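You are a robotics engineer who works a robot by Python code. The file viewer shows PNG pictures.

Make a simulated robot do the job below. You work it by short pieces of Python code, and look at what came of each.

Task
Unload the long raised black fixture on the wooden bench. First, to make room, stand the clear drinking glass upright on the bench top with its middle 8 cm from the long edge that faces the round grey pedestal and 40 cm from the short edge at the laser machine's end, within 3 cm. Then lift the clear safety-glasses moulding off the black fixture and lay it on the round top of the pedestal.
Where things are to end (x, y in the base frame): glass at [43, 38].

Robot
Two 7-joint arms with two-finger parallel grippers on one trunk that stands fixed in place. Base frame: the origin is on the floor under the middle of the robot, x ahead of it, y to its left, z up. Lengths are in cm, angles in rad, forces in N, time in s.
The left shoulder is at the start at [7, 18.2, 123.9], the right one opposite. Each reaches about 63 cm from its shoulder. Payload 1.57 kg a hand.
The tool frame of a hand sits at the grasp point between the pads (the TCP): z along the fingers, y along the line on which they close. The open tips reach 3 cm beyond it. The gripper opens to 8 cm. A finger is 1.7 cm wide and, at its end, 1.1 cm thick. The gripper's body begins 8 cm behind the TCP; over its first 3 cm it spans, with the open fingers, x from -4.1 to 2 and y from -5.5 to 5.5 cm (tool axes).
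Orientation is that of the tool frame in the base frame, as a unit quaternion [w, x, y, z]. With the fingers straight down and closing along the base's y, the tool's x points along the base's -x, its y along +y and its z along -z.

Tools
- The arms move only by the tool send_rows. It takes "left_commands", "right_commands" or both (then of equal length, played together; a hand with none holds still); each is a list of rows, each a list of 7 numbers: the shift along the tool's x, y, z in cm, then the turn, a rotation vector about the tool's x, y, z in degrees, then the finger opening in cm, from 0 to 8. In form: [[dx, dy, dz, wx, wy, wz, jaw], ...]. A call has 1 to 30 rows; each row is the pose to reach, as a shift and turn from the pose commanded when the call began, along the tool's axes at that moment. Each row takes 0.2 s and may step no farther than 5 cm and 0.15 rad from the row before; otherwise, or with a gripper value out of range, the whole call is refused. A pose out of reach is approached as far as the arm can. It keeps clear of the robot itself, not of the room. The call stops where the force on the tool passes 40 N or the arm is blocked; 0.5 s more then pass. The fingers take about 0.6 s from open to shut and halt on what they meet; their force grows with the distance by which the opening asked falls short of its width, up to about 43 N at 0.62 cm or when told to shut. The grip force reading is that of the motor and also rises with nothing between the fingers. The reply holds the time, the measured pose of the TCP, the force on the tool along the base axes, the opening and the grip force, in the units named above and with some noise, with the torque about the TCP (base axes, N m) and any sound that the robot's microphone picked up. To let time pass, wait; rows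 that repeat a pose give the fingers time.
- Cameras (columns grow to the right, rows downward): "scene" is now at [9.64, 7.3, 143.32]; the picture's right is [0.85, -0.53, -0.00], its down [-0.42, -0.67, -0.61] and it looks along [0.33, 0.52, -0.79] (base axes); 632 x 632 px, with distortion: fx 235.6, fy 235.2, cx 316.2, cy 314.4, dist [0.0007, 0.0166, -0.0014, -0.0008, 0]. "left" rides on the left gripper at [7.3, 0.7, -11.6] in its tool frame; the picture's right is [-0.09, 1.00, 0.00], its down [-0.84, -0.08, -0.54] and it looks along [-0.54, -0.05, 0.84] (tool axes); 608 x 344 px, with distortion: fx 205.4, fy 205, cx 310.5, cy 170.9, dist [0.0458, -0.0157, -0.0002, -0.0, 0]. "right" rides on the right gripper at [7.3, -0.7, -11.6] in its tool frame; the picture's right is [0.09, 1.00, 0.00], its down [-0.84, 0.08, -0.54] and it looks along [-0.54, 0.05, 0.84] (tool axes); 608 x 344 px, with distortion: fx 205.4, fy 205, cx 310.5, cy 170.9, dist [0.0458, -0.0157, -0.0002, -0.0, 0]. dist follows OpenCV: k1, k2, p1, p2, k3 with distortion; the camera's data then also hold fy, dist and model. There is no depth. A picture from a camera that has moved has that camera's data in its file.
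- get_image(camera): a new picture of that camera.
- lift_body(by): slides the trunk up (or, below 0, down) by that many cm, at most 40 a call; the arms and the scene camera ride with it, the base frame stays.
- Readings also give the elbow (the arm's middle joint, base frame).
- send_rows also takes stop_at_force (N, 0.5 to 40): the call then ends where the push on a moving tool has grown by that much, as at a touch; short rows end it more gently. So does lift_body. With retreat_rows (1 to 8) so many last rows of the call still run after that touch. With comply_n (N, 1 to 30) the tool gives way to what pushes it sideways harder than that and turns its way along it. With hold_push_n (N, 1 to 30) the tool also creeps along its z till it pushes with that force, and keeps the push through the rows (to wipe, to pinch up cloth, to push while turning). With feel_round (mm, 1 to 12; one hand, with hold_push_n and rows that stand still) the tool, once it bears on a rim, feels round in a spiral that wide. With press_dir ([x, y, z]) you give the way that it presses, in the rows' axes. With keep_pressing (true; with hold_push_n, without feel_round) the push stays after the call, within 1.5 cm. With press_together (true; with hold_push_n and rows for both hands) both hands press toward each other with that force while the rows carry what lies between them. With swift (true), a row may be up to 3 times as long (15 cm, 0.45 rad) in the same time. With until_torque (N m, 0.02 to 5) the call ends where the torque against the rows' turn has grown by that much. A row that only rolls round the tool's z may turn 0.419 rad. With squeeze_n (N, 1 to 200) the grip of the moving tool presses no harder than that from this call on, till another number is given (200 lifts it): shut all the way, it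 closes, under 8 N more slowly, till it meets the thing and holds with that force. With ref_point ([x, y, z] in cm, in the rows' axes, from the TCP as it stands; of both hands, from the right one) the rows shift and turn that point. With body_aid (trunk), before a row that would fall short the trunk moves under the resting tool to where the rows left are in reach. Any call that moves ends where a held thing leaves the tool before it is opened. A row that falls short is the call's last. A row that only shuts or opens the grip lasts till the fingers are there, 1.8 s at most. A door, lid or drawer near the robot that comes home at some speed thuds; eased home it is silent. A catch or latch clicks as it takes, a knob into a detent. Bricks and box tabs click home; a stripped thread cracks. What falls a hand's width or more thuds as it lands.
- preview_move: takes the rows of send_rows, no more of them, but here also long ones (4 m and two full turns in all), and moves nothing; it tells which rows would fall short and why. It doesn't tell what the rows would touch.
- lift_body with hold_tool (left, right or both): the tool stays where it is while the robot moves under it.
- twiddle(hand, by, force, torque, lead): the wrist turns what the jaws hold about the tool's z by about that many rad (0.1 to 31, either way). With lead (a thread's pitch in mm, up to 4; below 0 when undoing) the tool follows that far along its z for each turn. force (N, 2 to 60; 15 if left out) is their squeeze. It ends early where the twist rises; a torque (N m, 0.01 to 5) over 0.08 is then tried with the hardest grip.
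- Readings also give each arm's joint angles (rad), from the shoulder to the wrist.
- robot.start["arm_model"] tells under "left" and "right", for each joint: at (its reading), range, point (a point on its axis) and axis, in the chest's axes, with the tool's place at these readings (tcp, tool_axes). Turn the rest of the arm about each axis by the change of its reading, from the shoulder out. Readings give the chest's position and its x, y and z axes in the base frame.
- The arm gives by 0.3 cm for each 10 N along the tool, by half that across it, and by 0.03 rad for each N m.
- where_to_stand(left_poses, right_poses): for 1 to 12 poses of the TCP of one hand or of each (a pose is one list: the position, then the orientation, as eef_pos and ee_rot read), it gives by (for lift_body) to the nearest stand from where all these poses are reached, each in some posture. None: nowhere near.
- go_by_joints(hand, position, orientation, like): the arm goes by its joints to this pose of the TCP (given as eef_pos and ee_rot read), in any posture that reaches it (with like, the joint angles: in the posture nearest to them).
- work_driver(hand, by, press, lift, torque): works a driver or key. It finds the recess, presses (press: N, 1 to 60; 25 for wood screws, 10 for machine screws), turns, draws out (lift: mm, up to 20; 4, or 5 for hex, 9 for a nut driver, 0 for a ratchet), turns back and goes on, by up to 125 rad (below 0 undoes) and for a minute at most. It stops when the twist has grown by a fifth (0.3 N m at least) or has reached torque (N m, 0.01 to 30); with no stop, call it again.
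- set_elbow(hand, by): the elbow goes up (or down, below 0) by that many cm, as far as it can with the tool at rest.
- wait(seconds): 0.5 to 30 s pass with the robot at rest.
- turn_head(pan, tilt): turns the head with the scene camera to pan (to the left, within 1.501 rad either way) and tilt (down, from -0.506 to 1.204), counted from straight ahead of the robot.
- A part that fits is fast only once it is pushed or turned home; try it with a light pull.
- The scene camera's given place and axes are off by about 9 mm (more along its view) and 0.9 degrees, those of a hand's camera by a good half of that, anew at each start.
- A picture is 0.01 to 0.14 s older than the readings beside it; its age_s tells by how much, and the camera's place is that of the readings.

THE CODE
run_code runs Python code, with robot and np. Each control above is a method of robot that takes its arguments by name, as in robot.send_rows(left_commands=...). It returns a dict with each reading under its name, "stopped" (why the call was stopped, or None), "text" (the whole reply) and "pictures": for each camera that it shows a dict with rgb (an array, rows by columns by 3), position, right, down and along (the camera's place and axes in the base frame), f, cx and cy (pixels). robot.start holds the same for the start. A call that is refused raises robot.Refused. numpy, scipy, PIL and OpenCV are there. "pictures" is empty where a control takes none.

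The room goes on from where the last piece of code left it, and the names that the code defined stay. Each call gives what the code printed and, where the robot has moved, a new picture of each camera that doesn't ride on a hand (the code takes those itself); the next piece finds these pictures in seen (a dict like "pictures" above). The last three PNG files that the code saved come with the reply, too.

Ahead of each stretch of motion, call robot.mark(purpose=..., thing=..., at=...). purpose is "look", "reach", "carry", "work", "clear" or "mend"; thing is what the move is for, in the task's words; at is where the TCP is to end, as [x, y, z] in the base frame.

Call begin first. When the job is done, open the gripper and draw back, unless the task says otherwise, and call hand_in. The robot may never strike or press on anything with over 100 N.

Request:
begin()

```text
The code runs in /workdir/runs/start0.
clock: 0.0
left_eef_pos: [23.72, 32.67, 125.42]
left_ee_rot: [-0.001, 0.001, 1.0, 0.0]
left_force: [0.1, -0.4, 0.5]
left_moment: [0.03, -0.01, 0.02]
left_finger_gap: 7.99
left_gripper_force: 0.1
left_joint angles: [0.281, 2.258, 0.192, 1.679, 2.335, -1.923, 0.216]
left_elbow: [5.13, 34.79, 137.87]
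right_eef_pos: [32.98, 1.16, 128.29]
right_ee_rot: [0.0, 0.0, 1.0, 0.0]
right_force: [0.5, 0.8, -0.5]
right_moment: [0.01, -0.01, 0.01]
right_finger_gap: 7.98
right_gripper_force: 0.0
right_joint angles: [2.4, -0.147, -1.7, 0.712, 2.332, -2.009, 0.981]
right_elbow: [21.5, -12.97, 139.29]
trunk travel left (down, up): [-87.6, 6.4]
chest position: [0.28, 0.21, 123.9]
chest axes: [[1.0, -0.0002, -0.0017], [0.0002, 1.0, -0.0019], [0.0017, 0.0019, 1.0]]
head pan, tilt: [1.012, 0.908]
at 0 s; pictures: scene
```

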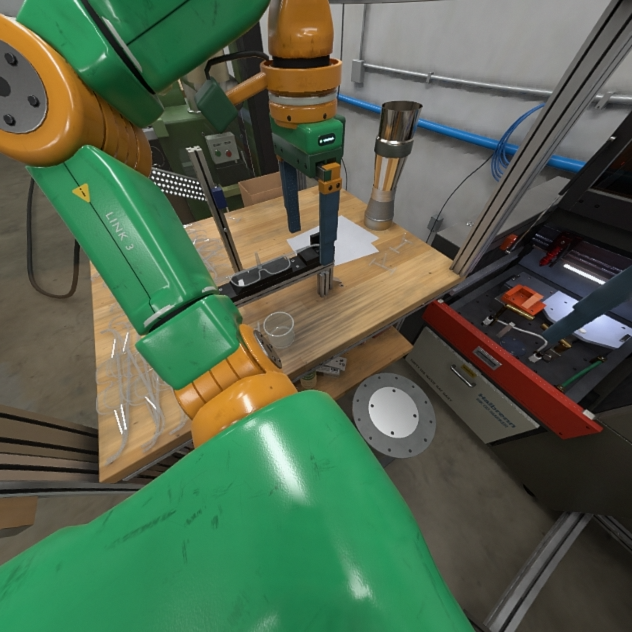

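```python
from PIL import Image
import cv2, json
print(robot.start.keys())
print(robot.start['arm_model'])
P={}
for c in ['scene','left','right']:
    r=robot.get_image(camera=c)
    p=r['pictures'][c]; P[c]=p
    print(c,{k:v for k,v in p.items() if k!='rgb'})
def crop(p,x0,y0,x1,y1,s,name):
    im=Image.fromarray(p['rgb']).crop((x0,y0,x1,y1)).resize((int((x1-x0)*s),int((y1-y0)*s)),Image.BICUBIC); im.save(name)
crop(P['scene'],180,180,480,480,4,'a.png')
crop(P['left'],0,0,608,344,2,'b.png')
crop(P['right'],0,0,608,344,2,'c.png')
```

```text
dict_keys(['stopped', 'text', 'clock', 'left_eef_pos', 'left_ee_rot', 'left_force', 'left_moment', 'left_finger_gap', 'left_gripper_force', 'left_joint angles', 'left_elbow', 'right_eef_pos', 'right_ee_rot', 'right_force', 'right_moment', 'right_finger_gap', 'right_gripper_force', 'right_joint angles', 'right_elbow', 'trunk travel left (down, up)', 'chest position', 'chest axes', 'head pan, tilt', 'pictures', 'arm_model'])
{'left': {'at': [0.2803, 2.25828, 0.19129, 1.67883, 2.33543, -1.92248, 0.21712], 'range': [[-1.15192, 2.96706], [-0.40143, 2.56563], [-2.56563, 2.56563], [0.03491, 2.51327], [-2.86234, 2.86234], [-2.00713, 2.00713], [-3.00197, 3.00197]], 'point': [[6.79, 12.75, 0.02], [6.79, 17.97, 0.03], [5.64, 23.03, 4.03], [4.95, 34.55, 14.3], [10.69, 34.93, 17.99], [23.24, 32.13, 22.73], [23.25, 32.15, 17.23]], 'axis': [[0.0, -1.0, -0.0019], [0.9605, -0.0005, 0.2783], [0.1766, -0.7717, -0.611], [0.3938, 0.6243, -0.6746], [-0.9158, 0.2039, -0.3459], [-0.2161, -0.9764, -0.0035], [-0.0023, -0.0031, 1.0]], 'slides': [False, False, False, False, False, False, False], 'tcp': [23.29, 32.19, 1.73], 'tool_axes': [[-1.0, 0.0008, -0.0023], [0.0007, 1.0, 0.0031], [0.0023, 0.0031, -1.0]]}, 'right': {'at': [2.4007, -0.14626, -1.70082, 0.71192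, 2.33141, -2.00852, 0.98], 'range': [[-1.15192, 2.96706], [-0.40143, 2.56563], [-2.56563, 2.56563], [0.03491, 2.51327], [-2.86234, 2.86234], [-2.00713, 2.00713], [-3.00197, 3.00197]], 'point': [[6.79, -13.21, -0.03], [6.79, -18.43, -0.04], [11.16, -17.49, 4.75], [21.35, -13.09, 15.5], [25.57, -9.7, 19.66], [32.48, 0.59, 25.53], [32.49, 0.61, 20.03]], 'axis': [[0.0, -1.0, -0.0019], [0.739, 0.0013, -0.6738], [0.6666, 0.1443, 0.7313], [-0.7454, 0.127, 0.6544], [0.5036, 0.7504, 0.4281], [0.8302, -0.5575, 0.0005], [0.003, 0.0036, -1.0]], 'slides': [False, False, False, False, False, False, False], 'tcp': [32.54, 0.67, 4.53], 'tool_axes': [[-1.0, 0.0006, -0.003], [0.0006, 1.0, 0.0036], [0.003, 0.0036, -1.0]]}}
scene {'position': array([  9.64,   7.3 , 143.32]), 'right': array([ 8.475e-01, -5.307e-01, -4.000e-04]), 'down': array([-0.4195, -0.6694, -0.6131]), 'along': array([ 0.3251,  0.5198, -0.79  ]), 'f': 235.6, 'cx': 316.2, 'cy': 314.4, 'fy': 235.2, 'dist': array([ 0.0007,  0.0166, -0.0014, -0.0008,  0.    ]), 'model': 'radial', 'age_s': 0.053}
left {'position': array([ 16.6 ,  33.31, 137.08]), 'right': array([9.210e-02, 9.958e-01, 7.000e-04]), 'down': array([ 0.8378, -0.0779,  0.5403]), 'along': array([ 0.5381, -0.0491, -0.8414]), 'f': 205.4, 'cx': 310.5, 'cy': 170.9, 'fy': 205.0, 'dist': array([ 0.0458, -0.0157, -0.0002, -0.    ,  0.    ]), 'model': 'radial', 'age_s': 0.034}
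right {'position': array([ 25.68,   0.47, 139.79]), 'right': array([-9.180e-02,  9.958e-01,  6.000e-04]), 'down': array([0.8373, 0.0768, 0.5413]), 'along': array([ 0.539 ,  0.0503, -0.8409]), 'f': 205.4, 'cx': 310.5, 'cy': 170.9, 'fy': 205.0, 'dist': array([ 0.0458, -0.0157, -0.0002, -0.    ,  0.    ]), 'model': 'radial', 'age_s': 0.045}
at 0 s; pictures: a.png, b.png, c.png
```

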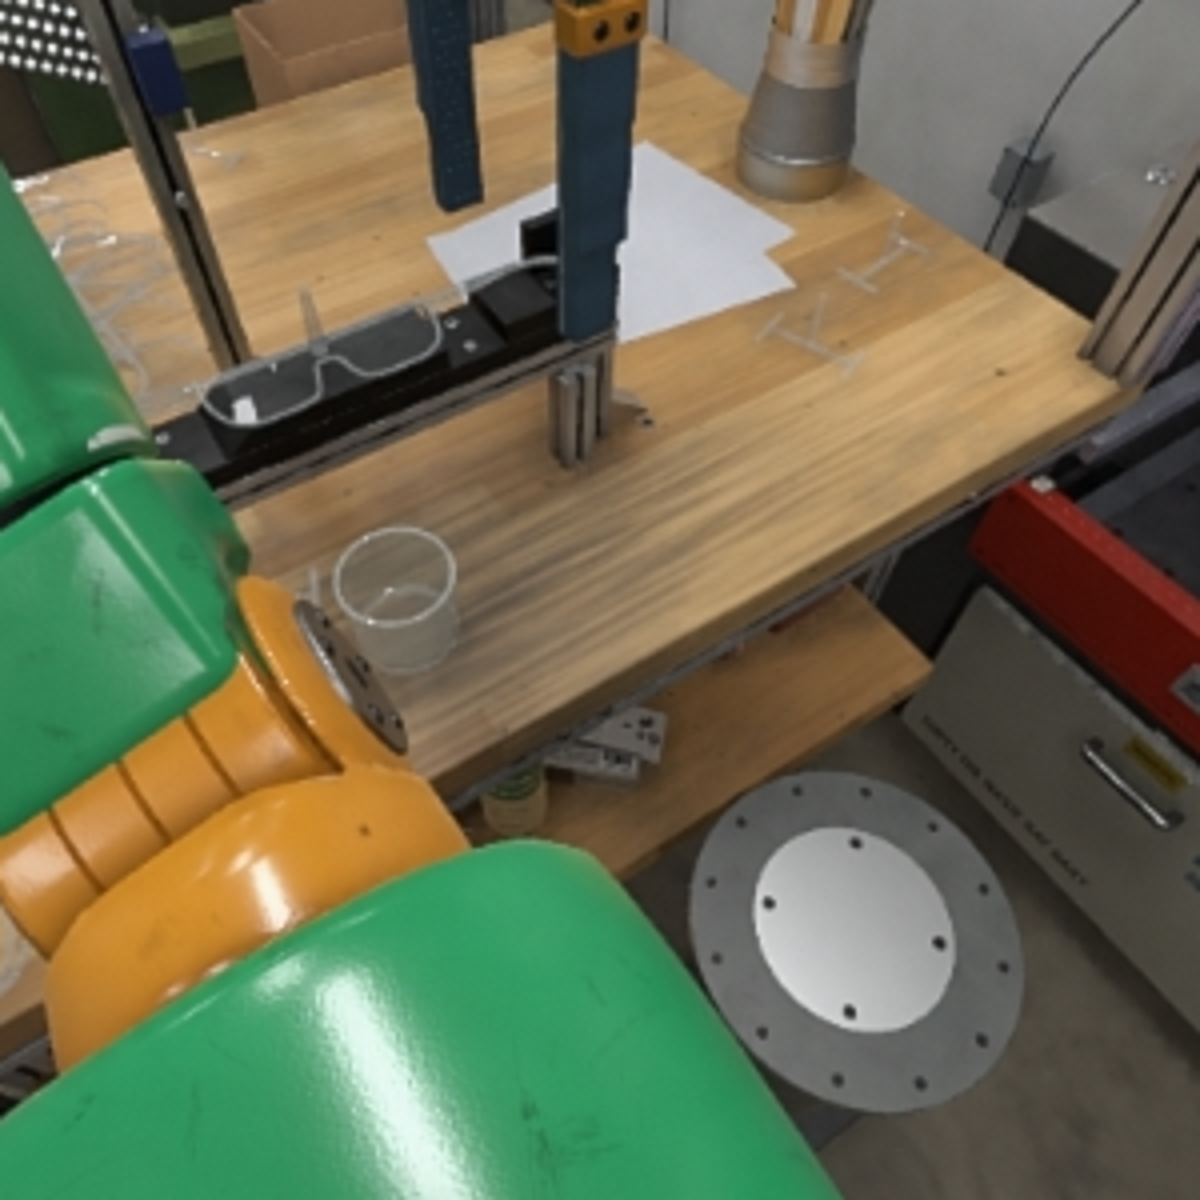

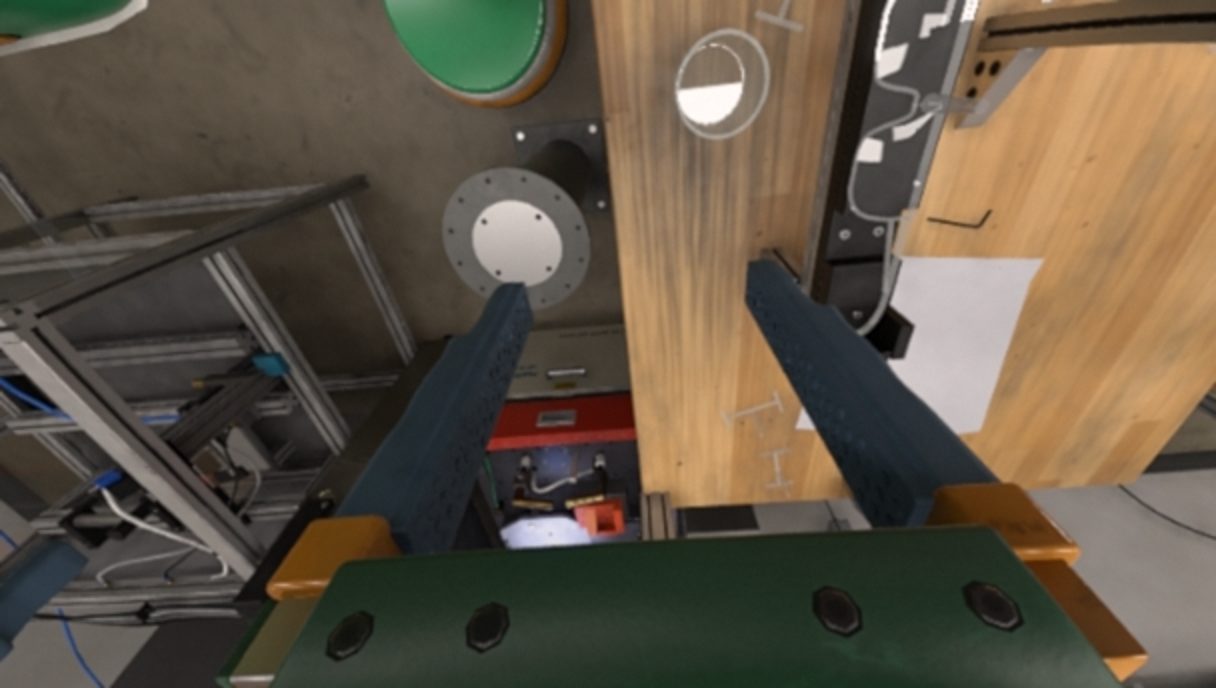

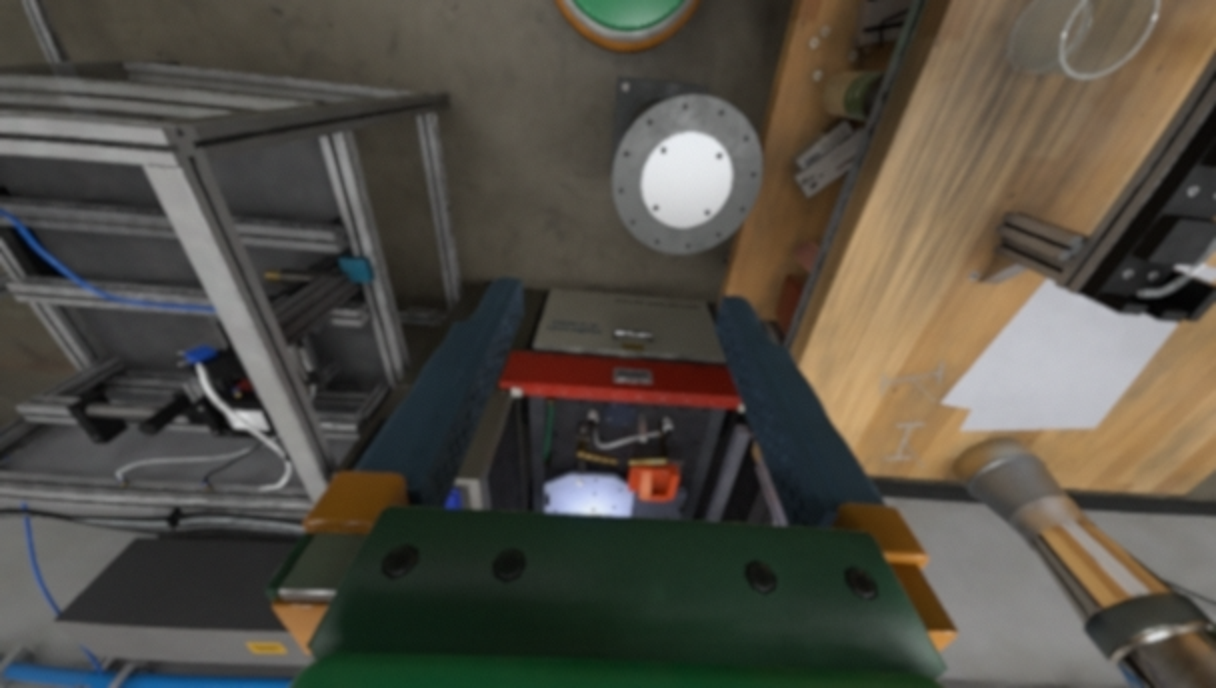

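```python
from PIL import ImageDraw
def K(p): return np.array([[p['f'],0,p['cx']],[0,p.get('fy',p['f']),p['cy']],[0,0,1.]])
def Rm(p): return np.array([p['right'],p['down'],p['along']])
def ray(p,u,v):
    n=cv2.undistortPointsIter(np.array([[[u,v]]],float),K(p),np.array(p['dist'],float),None,None,(3,100,1e-9))[0,0]
    d=Rm(p).T@np.array([n[0],n[1],1]); return np.array(p['position']),d/np.linalg.norm(d)
def proj(p,X):
    X=np.atleast_2d(np.array(X,float)); Xc=(X-p['position'])@Rm(p).T
    return cv2.projectPoints(Xc,np.zeros(3),np.zeros(3),K(p),np.array(p['dist'],float))[0][:,0]
def onz(p,u,v,z):
    o,d=ray(p,u,v); return o+d*(z-o[2])/d[2]
def tri(obs):
    A=np.zeros((3,3));b=np.zeros(3);rs=[]
    for p,u,v in obs:
        o,d=ray(p,u,v);M=np.eye(3)-np.outer(d,d);A+=M;b+=M@o;rs.append((o,M))
    X=np.linalg.solve(A,b);return X.round(2),[round(float(np.linalg.norm(M@(X-o))),2) for o,M in rs]
def gcrop(p,x0,y0,x1,y1,s,name,step=10,pts=None,gam=1.0):
    a=p['rgb']
    if gam!=1.0: a=(255*(a/255.)**gam).astype(np.uint8)
    im=Image.fromarray(a).crop((x0,y0,x1,y1)).resize((int((x1-x0)*s),int((y1-y0)*s)),Image.BICUBIC)
    d=ImageDraw.Draw(im)
    for x in range((x0//step+1)*step,x1,step):
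        X=(x-x0+.5)*s; d.line([X,0,X,8],fill='yellow'); d.text((X+2,8),str(x),fill='yellow')
    for y in range((y0//step+1)*step,y1,step):
        Y=(y-y0+.5)*s; d.line([0,Y,8,Y],fill='yellow'); d.text((10,Y-4),str(y),fill='yellow')
    if pts is not None:
        for q in pts:
            X=(q[0]-x0+.5)*s;Y=(q[1]-y0+.5)*s; d.ellipse([X-1.5,Y-1.5,X+1.5,Y+1.5],fill='red')
    im.save(name)
gcrop(P['scene'],210,225,350,355,8,'a.png')
gcrop(P['left'],320,0,520,190,6,'b.png')
gcrop(P['right'],470,0,608,170,7,'c.png')
```

```text
at 0 s; pictures: a.png, b.png, c.png
```

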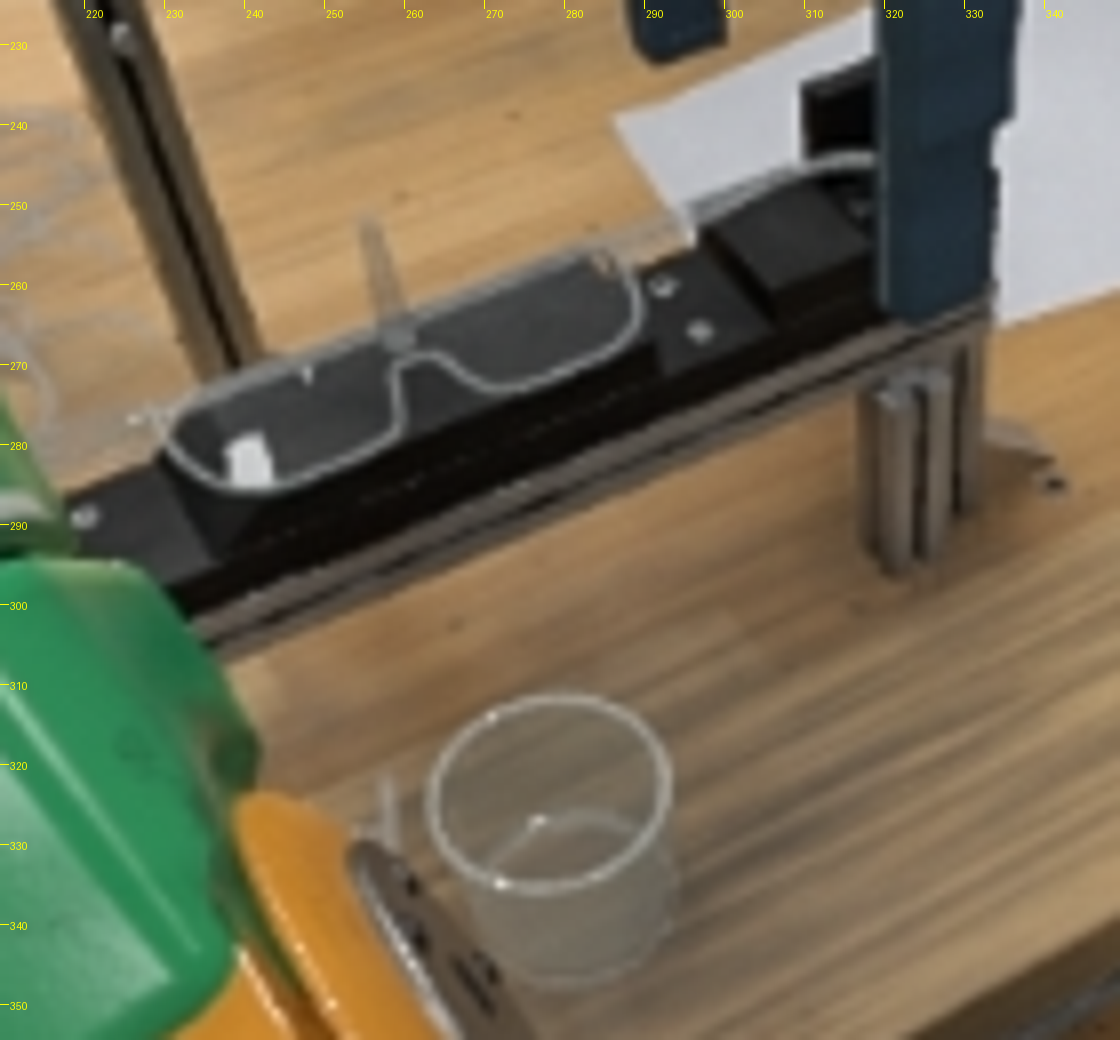

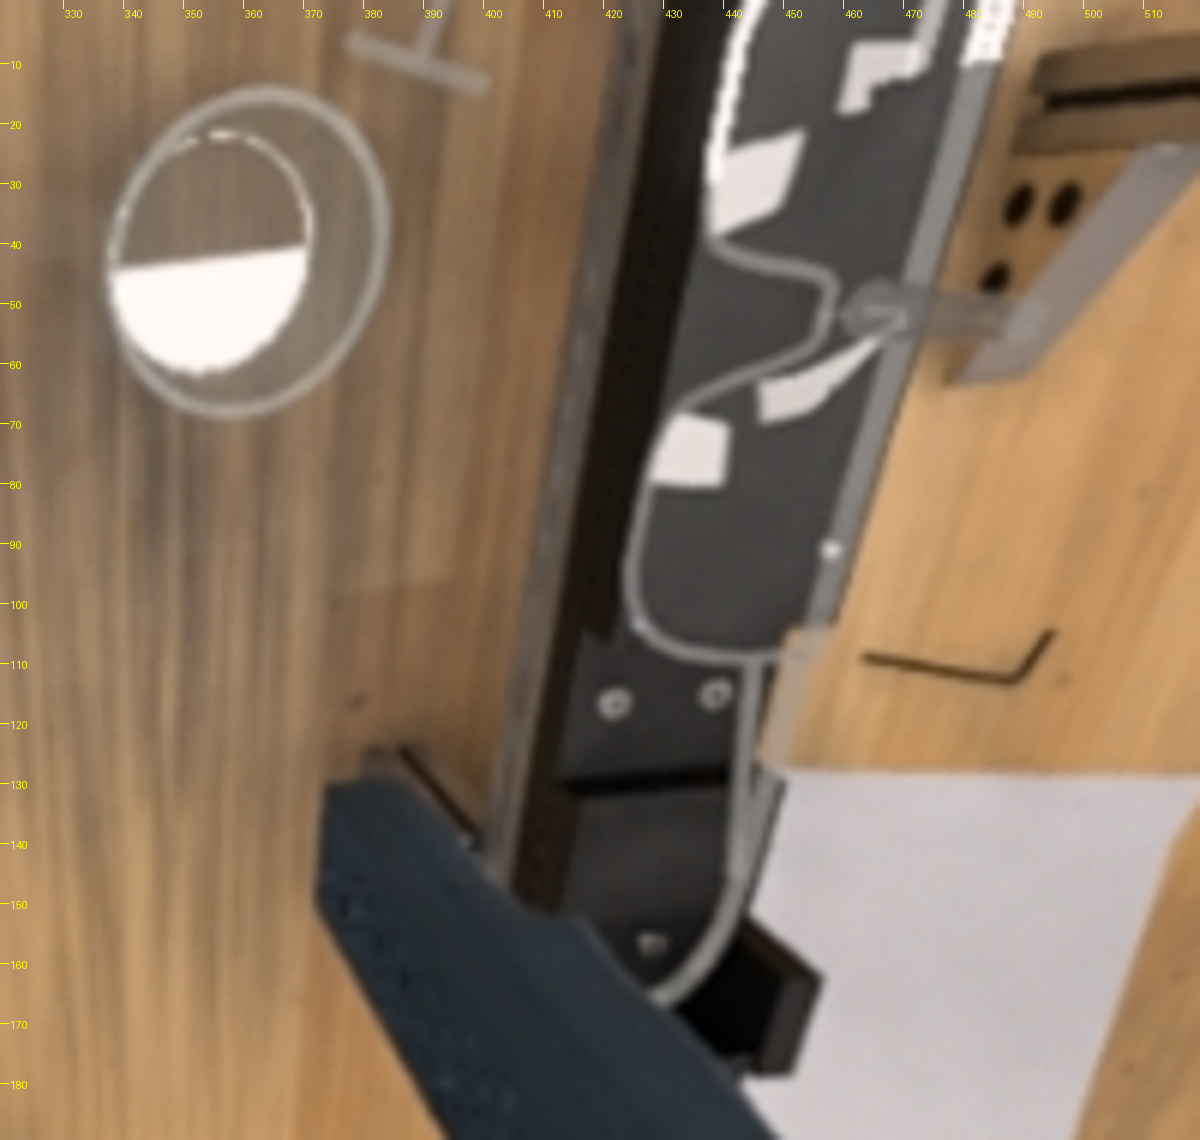

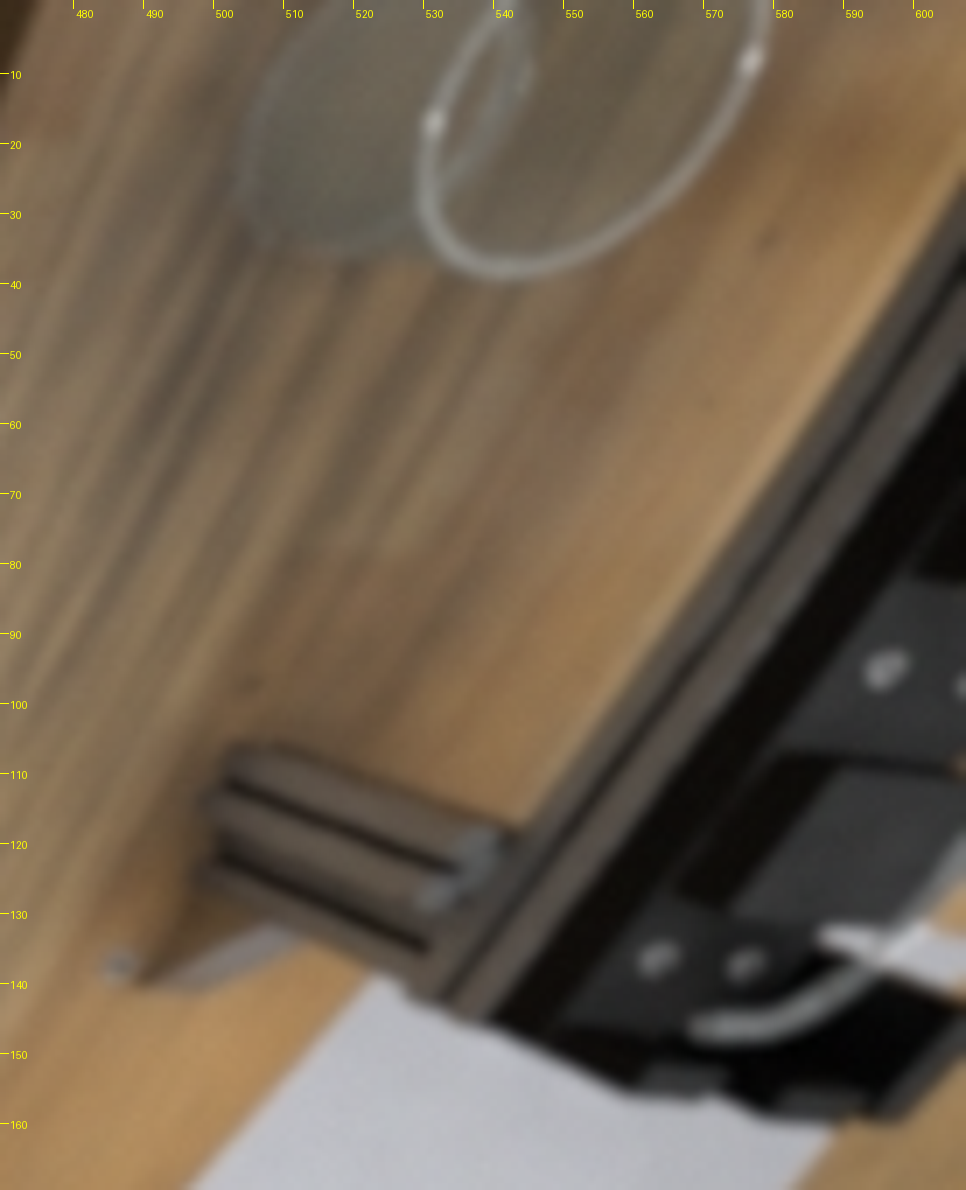

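```python
S,L,R=P['scene'],P['left'],P['right']
def cs(x,y): return (S,210+x/8-.5,225+y/8-.5)
def cl(x,y): return (L,320+x/6-.5,y/6-.5)
def cr(x,y): return (R,470+x/7-.5,y/7-.5)
print('screw1',tri([cs(700,331),cl(615,704),cr(886,669)]), tri([cl(615,704),cr(886,669)]))
print('screw2',tri([cs(663,287),cl(716,693)]))
print('sprue base',tri([cs(399,338),cl(872,312)]))
print('sprue top',tri([cs(368,220),cl(1030,320)]))
print('rim c',tri([cs(550,793),cl(248,252)]))
print('knot',tri([cs(858,607),cl(358,700),cr(251,684)]))
gcrop(S,340,360,450,470,8,'a.png')
gcrop(L,205,50,325,170,8,'b.png')
gcrop(R,290,25,410,145,8,'c.png')
```

```text
screw1 (array([ 30.27,  51.15, 101.76]), [0.77, 0.47, 0.43]) (array([ 30.06,  51.76, 101.06]), [0.1, 0.1])
screw2 (array([ 30.72,  54.44, 101.23]), [0.65, 0.65])
sprue base (array([ 21.08,  53.82, 104.06]), [0.77, 0.77])
sprue top (array([ 21.09,  54.19, 108.33]), [0.81, 0.81])
rim c (array([18.86, 41.4 , 95.82]), [0.88, 0.88])
knot (array([34.26, 47.92, 88.38]), [0.97, 0.59, 0.54])
at 0 s; pictures: a.png, b.png, c.png
```

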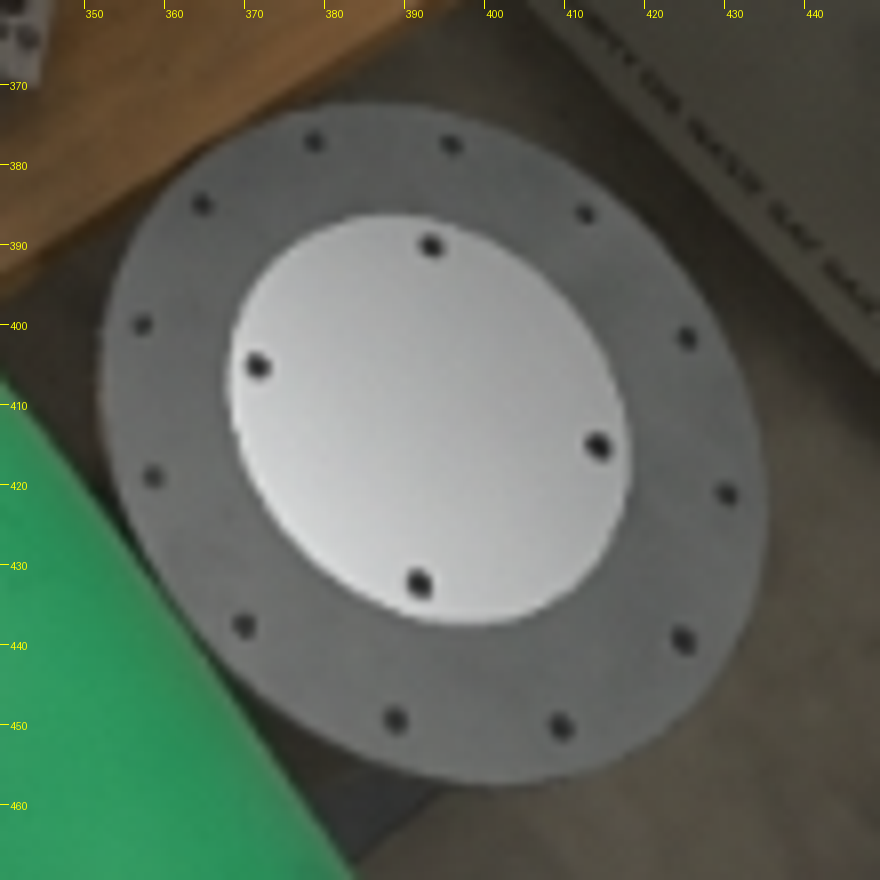

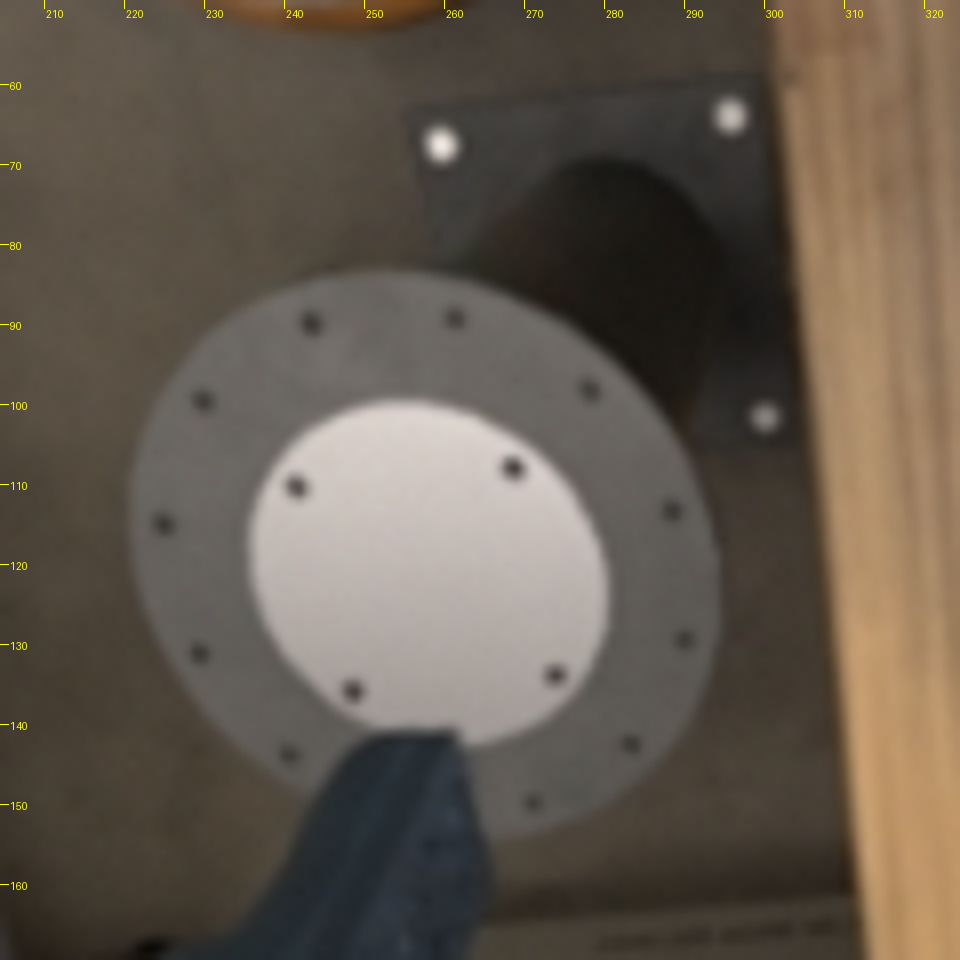

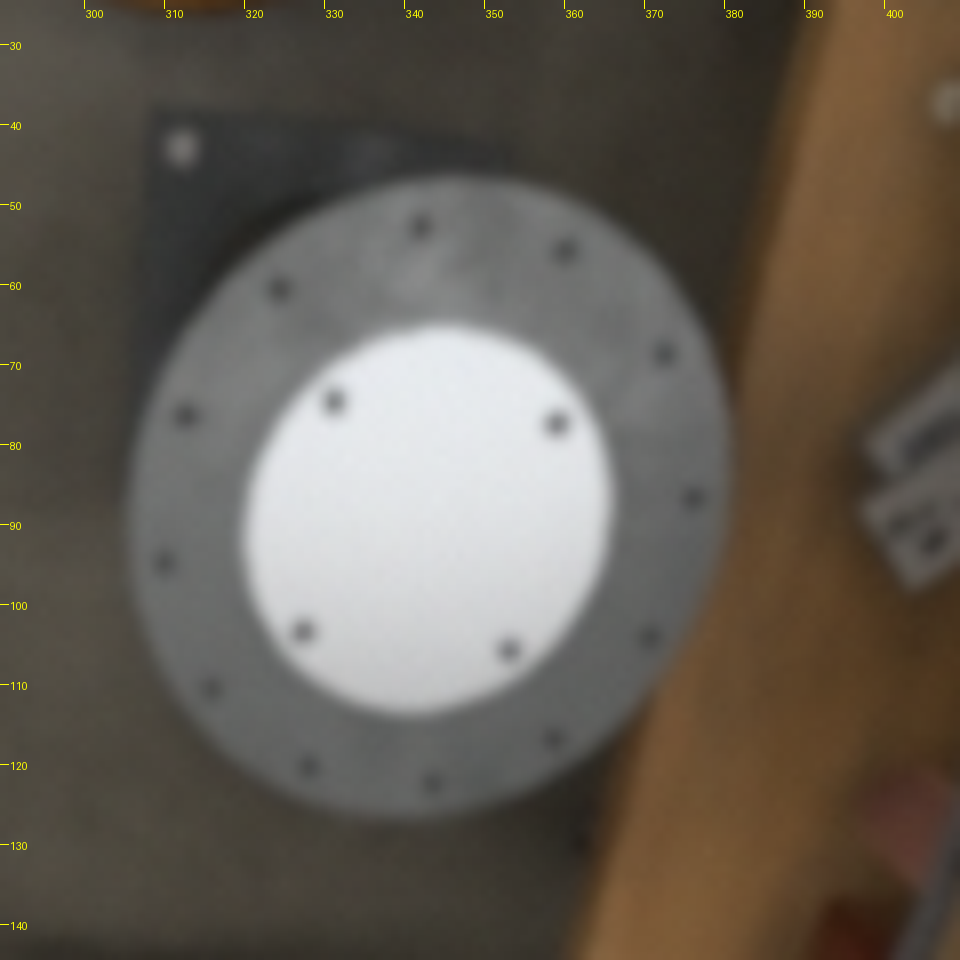

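```python
gcrop(S,275,195,475,315,6,'a.png')
gcrop(L,310,110,590,280,5,'b.png')
gcrop(R,400,120,608,270,6,'c.png')
```

```text
at 0 s; pictures: a.png, b.png, c.png
```

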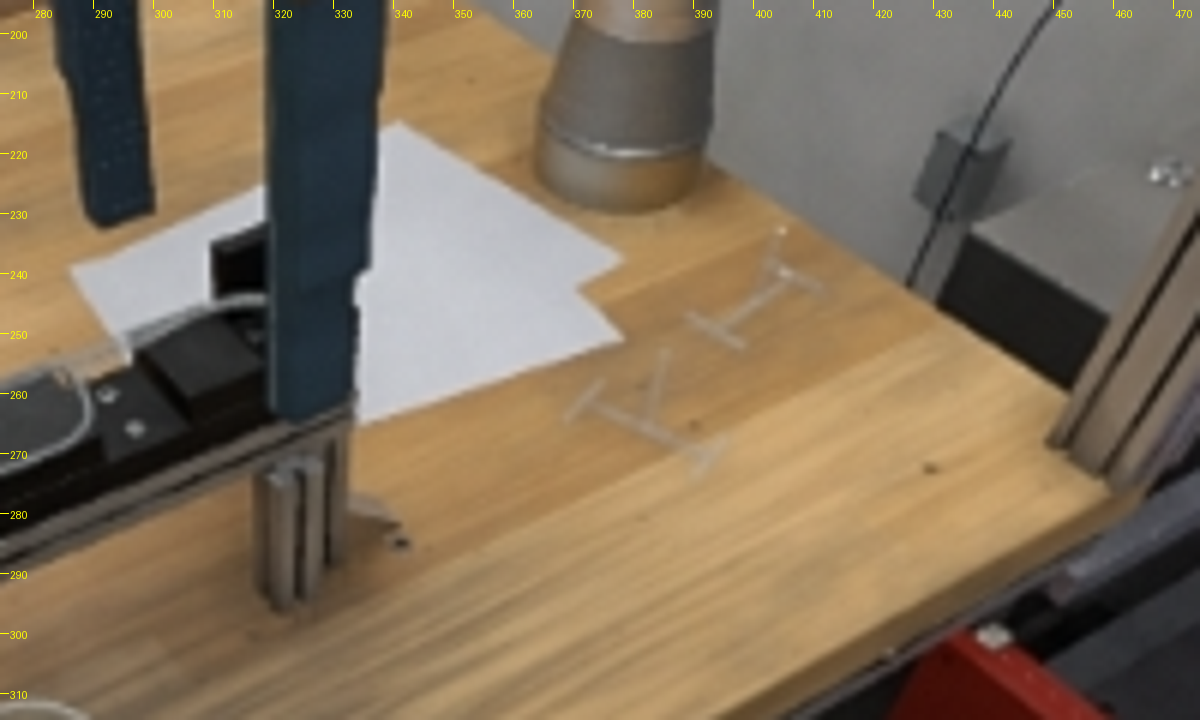

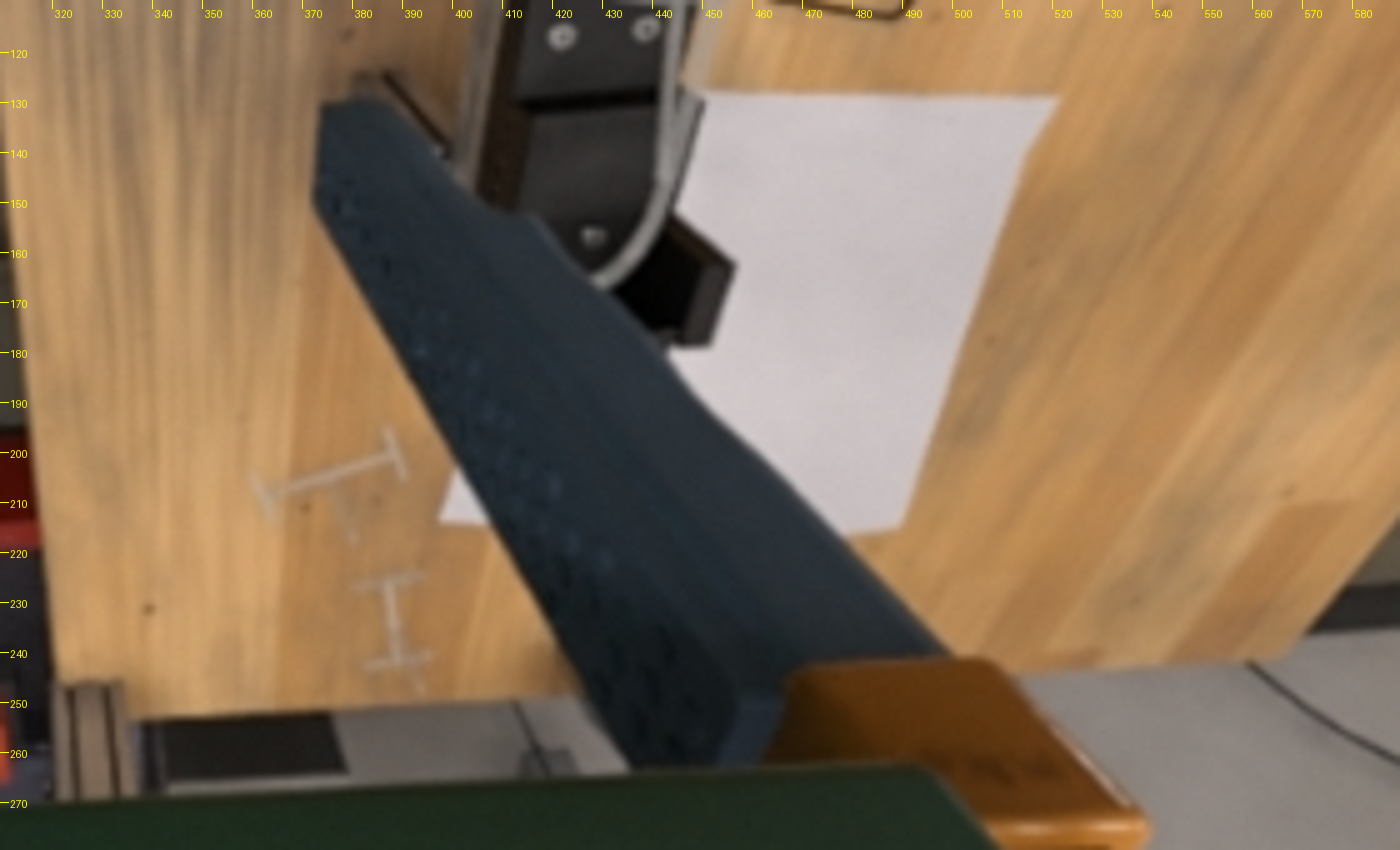

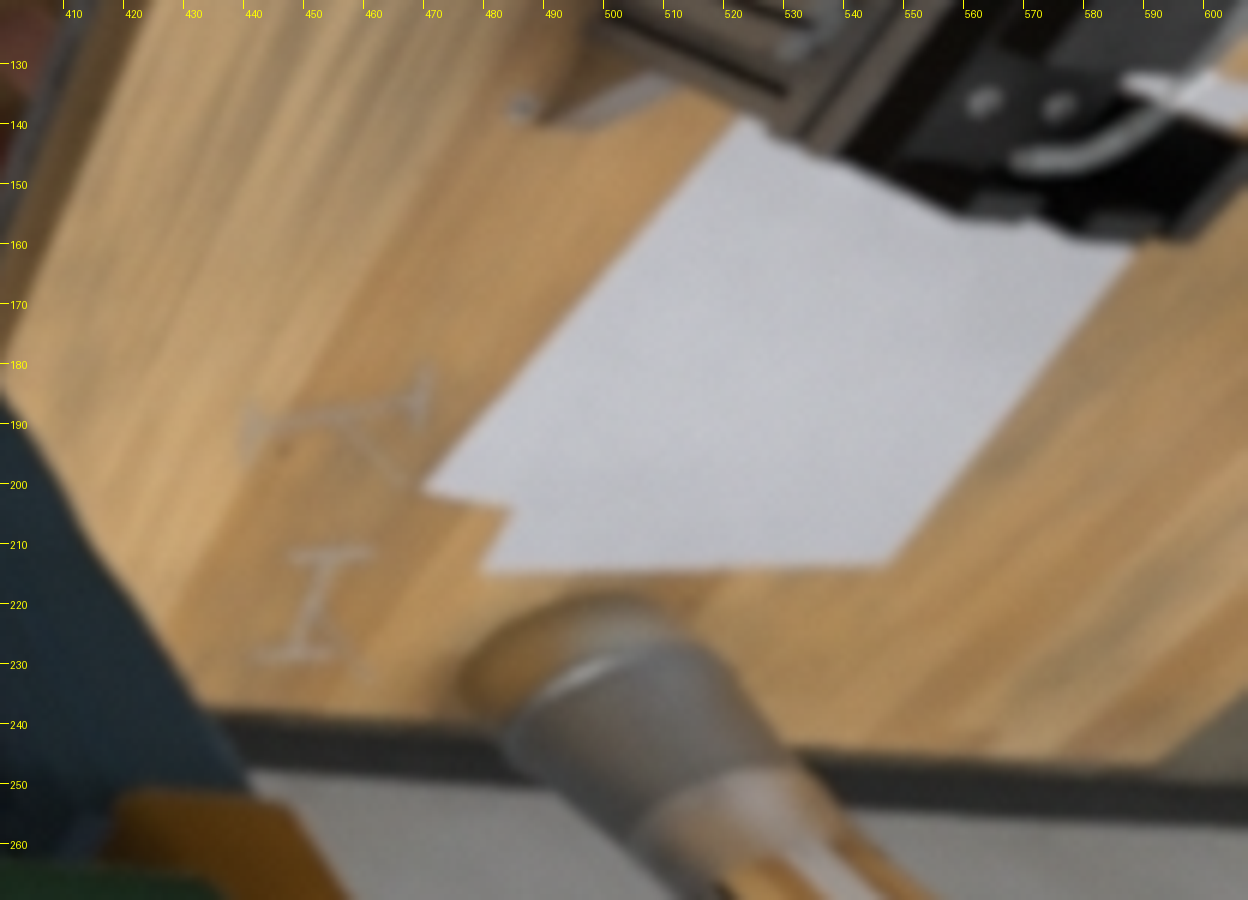

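```python
from scipy.optimize import least_squares
from scipy.spatial.transform import Rotation as Rot
def px(x0,y0,s): return lambda x,y:(x0+x/s-.5,y0+y/s-.5)
s1,l1,r1=px(210,225,8),px(320,0,6),px(470,0,7)
s2,l2,r2=px(340,360,8),px(205,50,8),px(290,25,8)
s3,l3,r3=px(275,195,6),px(310,110,5),px(400,120,6)
OB={
'screw1':dict(S=s1(700,331),L=l1(615,704),R=r1(886,669)),
'screw2':dict(S=s1(663,287),L=l1(716,693)),
'screw3':dict(L=l1(652,943),R=r1(745,965)),
'b_knot':dict(S=s1(858,607),L=l1(358,700),R=r1(251,684)),
'b_knotA':dict(S=s1(456,625),R=r1(768,238)),
'p_mm':dict(S=s2(419,583),L=l2(297,487),R=r2(335,402)),
'p_mp':dict(S=s2(258,366),L=l2(513,468),R=r2(557,424)),
'p_pp':dict(S=s2(431,245),L=l2(556,676),R=r2(509,651)),
'p_pm':dict(S=s2(598,445),L=l2(352,691),R=r2(304,632)),
'foot':dict(L=l2(441,144),R=r2(181,147)),
'b_pap1':dict(S=s3(625,340),L=l3(439,520),R=r3(420,490)),
'b_pap2':dict(S=s3(400,121),L=l3(901,527),R=r3(887,565)),
'b_pap3':dict(S=s3(69,268),L=l3(1061,96)),
'b_pap4':dict(S=s3(626,260),R=r3(481,573)),
'b_knot2':dict(S=s3(930,468),L=l3(149,608)),
'b_knot3':dict(S=s3(694,425),L=l3(305,508),R=r3(283,451)),
'b_corner':dict(L=l3(1287,658),R=r3(1152,764)),
'spruebase':dict(S=s1(399,338),L=l1(872,312)),
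'rim':dict(S=s1(550,793),L=l1(248,252)),
}
del OB['rim']
def adj(p,x):
    q=dict(p); Rr=Rot.from_rotvec(x[3:6]).as_matrix()
    q['position']=p['position']+x[:3]
    for k in ['right','down','along']: q[k]=Rr@p[k]
    return q
C0=dict(S=S,L=L,R=R); names=list(OB)
X0=np.array([tri([(C0[c],*uv) for c,uv in OB[n].items()])[0] for n in names])
def res(x):
    C={c:adj(C0[c],x[6*i:6*i+6]) for i,c in enumerate('SLR')}
    X=x[19:].reshape(-1,3); r=[]
    for n,Xi in zip(names,X):
        for c,uv in OB[n].items(): r+=list((proj(C[c],Xi)[0]-uv)/0.4)
        if n.startswith('b_'): r.append((Xi[2]-x[18])/0.1)
        if n=='foot': r.append((Xi[2]-2)/1.0)
    pz=[Xi[2] for n,Xi in zip(names,X) if n.startswith('p_')]; r+=list((np.array(pz)-np.mean(pz))/0.05)
    for i,f in enumerate([1,.55,.55]):
        r+=list(x[6*i:6*i+3]/(0.55*f))+list(x[6*i+3:6*i+6]/(0.009*f))
    return np.array(r)
sol=least_squares(res,np.r_[np.zeros(18),88,X0.ravel()])
x=sol.x; print(sol.cost, x[:18].reshape(3,6).round(3), x[18])
for n,Xi in zip(names,x[19:].reshape(-1,3)): print(n,Xi.round(2))
SA,LA,RA=[adj(C0[c],x[6*i:6*i+6]) for i,c in enumerate('SLR')]
cov=np.linalg.inv(sol.jac.T@sol.jac); print(np.sqrt(np.diag(cov))[:25].round(3))
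```

```text
12.022835966139445 [[-0.31  -0.35   0.379  0.006  0.014  0.008]
 [ 0.328  0.089 -0.557 -0.001  0.001 -0.002]
 [-0.234  0.017  0.417  0.006 -0.003  0.002]] 89.24651568749599
screw1 [ 29.63  50.66 102.73]
screw2 [ 29.64  53.35 102.63]
screw3 [ 37.42  53.28 102.69]
b_knot [33.61 47.76 89.22]
b_knotA [20.2  55.25 89.26]
p_mm [34.99  8.57 67.48]
p_mp [35.   17.66 67.48]
p_pp [44.11 17.67 67.48]
p_pm [44.06  8.56 67.49]
foot [28.62  2.54  2.27]
b_pap1 [65.37 55.97 89.24]
b_pap2 [68.23 83.88 89.28]
b_pap3 [40.03 81.04 89.24]
b_pap4 [70.87 62.28 89.25]
b_knot2 [71.91 37.94 89.26]
b_knot3 [63.51 47.69 89.25]
b_corner [ 83.16 113.58  89.22]
spruebase [ 20.58  53.48 104.54]
[0.278 0.299 0.259 0.004 0.004 0.004 0.221 0.266 0.224 0.003 0.003 0.003
 0.229 0.256 0.226 0.003 0.003 0.003 0.521 0.281 0.424 0.419 0.321 0.502
 0.547]
at 0 s; pictures: none, as the robot has not moved
```

```python
def fitcirc(obs,x0,zfix=None):
    def r(x):
        z=x[2] if zfix is None else zfix
        out=[np.linalg.norm(onz(p,u,v,z)[:2]-x[:2])-x[3] for p,(u,v) in obs]
        return out+[ (x[2]-z)]
    s=least_squares(r,x0); return s.x.round(2),np.round(s.fun,2)
rim=[(SA,s1(*q)) for q in [(431,803),(492,716),(565,697),(640,724),(668,780),(630,853),(540,889),(460,862)]]+\
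    [(LA,l1(*q)) for q in [(268,93),(350,133),(383,220),(340,350),(228,412),(140,360),(112,260),(165,145)]]+\
    [(RA,r1(*q)) for q in [(427,185),(450,248),(510,270),(620,235),(700,160),(752,62),(435,122)]]
print('rim',fitcirc(rim,[19,41,97,3.5]))
base=[(SA,s1(*q)) for q in [(680,885),(650,950),(570,987),(500,965)]]+[(RA,r1(*q)) for q in [(238,170),(265,240),(340,262),(275,60)]]
print('base',fitcirc(base,[19,41,89.3,3.5],89.3))
inner=[(LA,l1(*q)) for q in [(220,133),(290,170),(311,230),(280,325),(200,374),(130,335),(113,275)]]+[(SA,s1(*q)) for q in [(495,860),(540,822),(590,815),(635,832)]]
print('inner',fitcirc(inner,[19,41,90,3]))
print('edge',[onz(LA,*l3(*q),89.25).round(1) for q in [(2,200),(25,430),(52,680)]],onz(LA,*l2(775,20),89.25))
print('end',[onz(LA,*l3(*q),89.25).round(1) for q in [(140,720),(560,695)]])
print('sprue top',tri([(SA,*s1(368,220)),(LA,*l1(1030,320))]))
print('post base',[onz(LA,*l1(*q),89.25).round(1) for q in [(1035,62),(1010,152),(945,385)]])
print('T sprue',[onz(LA,*l1(*q),89.5).round(1) for q in [(350,42),(488,86),(420,60),(440,0)]], onz(SA,*s1(385,775),89.5))
for z in [103.5,104.5]:
  print('mould',z,[onz(LA,*l1(*q),z).round(1) for q in [(712,230),(828,310),(680,410),(632,570),(650,635),(750,657),(820,655),(985,60),(735,890),(660,1000),(770,770)]])
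  print('mould S',z,[onz(SA,*s1(*q),z).round(1) for q in [(165,440),(245,490),(400,425),(420,355),(500,390),(610,345),(637,310),(605,248),(170,410),(135,420),(860,160)]])
  print('tip',onz(RA,*r1(692,1027),z).round(1))
ped=[(SA,s2(*q)) for q in [(100,390),(370,102),(768,500),(500,786),(650,215)]]+[(RA,r2(*q)) for q in [(128,520),(460,176),(732,470),(400,820)]]+[(LA,l2(*q)) for q in [(128,510),(390,269),(721,600)]]
print('ped',fitcirc(ped,[39,13,67,12]))
ped2=[(SA,s2(*q)) for q in [(227,380),(385,213),(632,455),(470,624)]]+[(RA,r2(*q)) for q in [(243,540),(445,324),(613,500),(410,714)]]+[(LA,l2(*q)) for q in [(249,550),(400,400),(609,590)]]
print('ped2',fitcirc(ped2,[39,13,67,8]))
gcrop(S,130,120,330,320,6,'a.png')
gcrop(L,420,0,608,110,6,'b.png')
gcrop(S,70,230,330,500,4,'c.png',step=20)
```

```text
rim (array([18.58, 41.57, 95.86,  3.67]), array([-0.  , -0.07, -0.01,  0.  ,  0.04, -0.02,  0.05, -0.01,  0.02,
       -0.  ,  0.01, -0.06, -0.04, -0.1 ,  0.06, -0.02, -0.02,  0.01,
        0.02,  0.11,  0.06, -0.03,  0.01,  0.  ]))
base (array([18.58, 41.87, 89.3 ,  3.58]), array([ 0.06, -0.03,  0.03, -0.07, -0.03, -0.14,  0.07,  0.1 ,  0.  ]))
inner (array([18.56, 41.63, 89.86,  3.12]), array([ 0.03, -0.02,  0.01, -0.04,  0.07,  0.02, -0.04, -0.04,  0.05,
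        0.01, -0.07,  0.  ]))
edge [array([40.6, 31. , 89.2]), array([55.8, 30.9, 89.2]), array([78.7, 30.9, 89.2])] [19.13376138 31.34660764 89.25      ]
end [array([83.7, 37. , 89.2]), array([83.2, 66.5, 89.2])]
sprue top (array([ 20.6 ,  53.77, 108.83]), [0.06, 0.06])
post base [array([16.2, 65.8, 89.2]), array([18.4, 65.9, 89.2]), array([24.8, 66.1, 89.2])]
T sprue [array([13.6, 45.6, 89.5]), array([15.1, 49.8, 89.5]), array([14.3, 47.7, 89.5]), array([13. , 48.1, 89.5])] [15.10409226 49.8537045  89.5       ]
mould 103.5 [array([ 18.7,  50.2, 103.5]), array([ 20.6,  53.1, 103.5]), array([ 22.3,  50.3, 103.5]), array([ 25.9,  50. , 103.5]), array([ 27.6,  50.8, 103.5]), array([ 28.4,  53.5, 103.5]), array([ 28.6,  55.3, 103.5]), array([ 16.3,  55. , 103.5]), array([ 35.4,  54.8, 103.5]), array([ 39. ,  53.5, 103.5]), array([ 31.7,  54.8, 103.5])]
mould S 103.5 [array([ 12.9,  54.2, 103.5]), array([ 14.2,  50.9, 103.5]), array([ 19.3,  51. , 103.5]), array([ 21.1,  53.6, 103.5]), array([ 22.6,  50.7, 103.5]), array([ 26.4,  50.8, 103.5]), array([ 27.9,  51.8, 103.5]), array([ 28.5,  55.2, 103.5]), array([ 13.5,  55.4, 103.5]), array([ 12.4,  55.6, 103.5]), array([ 38.2,  54.7, 103.5])]
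tip [ 39.   52.1 103.5]
mould 104.5 [array([ 18.7,  49.7, 104.5]), array([ 20.4,  52.5, 104.5]), array([ 22.1,  49.8, 104.5]), array([ 25.6,  49.5, 104.5]), array([ 27.3,  50.3, 104.5]), array([ 28.1,  52.9, 104.5]), array([ 28.2,  54.6, 104.5]), array([ 16.3,  54.4, 104.5]), array([ 34.8,  54.2, 104.5]), array([ 38.4,  52.9, 104.5]), array([ 31.2,  54.2, 104.5])]
mould S 104.5 [array([ 12.8,  53. , 104.5]), array([ 14.1,  49.8, 104.5]), array([ 19. ,  49.9, 104.5]), array([ 20.8,  52.4, 104.5]), array([ 22.2,  49.7, 104.5]), array([ 26. ,  49.7, 104.5]), array([ 27.5,  50.7, 104.5]), array([ 28. ,  54. , 104.5]), array([ 13.4,  54.2, 104.5]), array([ 12.3,  54.4, 104.5]), array([ 37.5,  53.5, 104.5])]
tip [ 38.6  50.7 104.5]
ped (array([39.57, 13.1 , 67.64, 12.55]), array([ 0.02, -0.17, -0.11,  0.1 ,  0.32, -0.11, -0.01, -0.04, -0.02,
       -0.06,  0.1 , -0.02,  0.  ]))
ped2 (array([39.55, 13.13, 67.48,  7.65]), array([-0.06, -0.07,  0.02, -0.01, -0.  , -0.  ,  0.08,  0.03, -0.02,
        0.05,  0.  ,  0.  ]))
at 0 s; pictures: a.png, b.png, c.png
```

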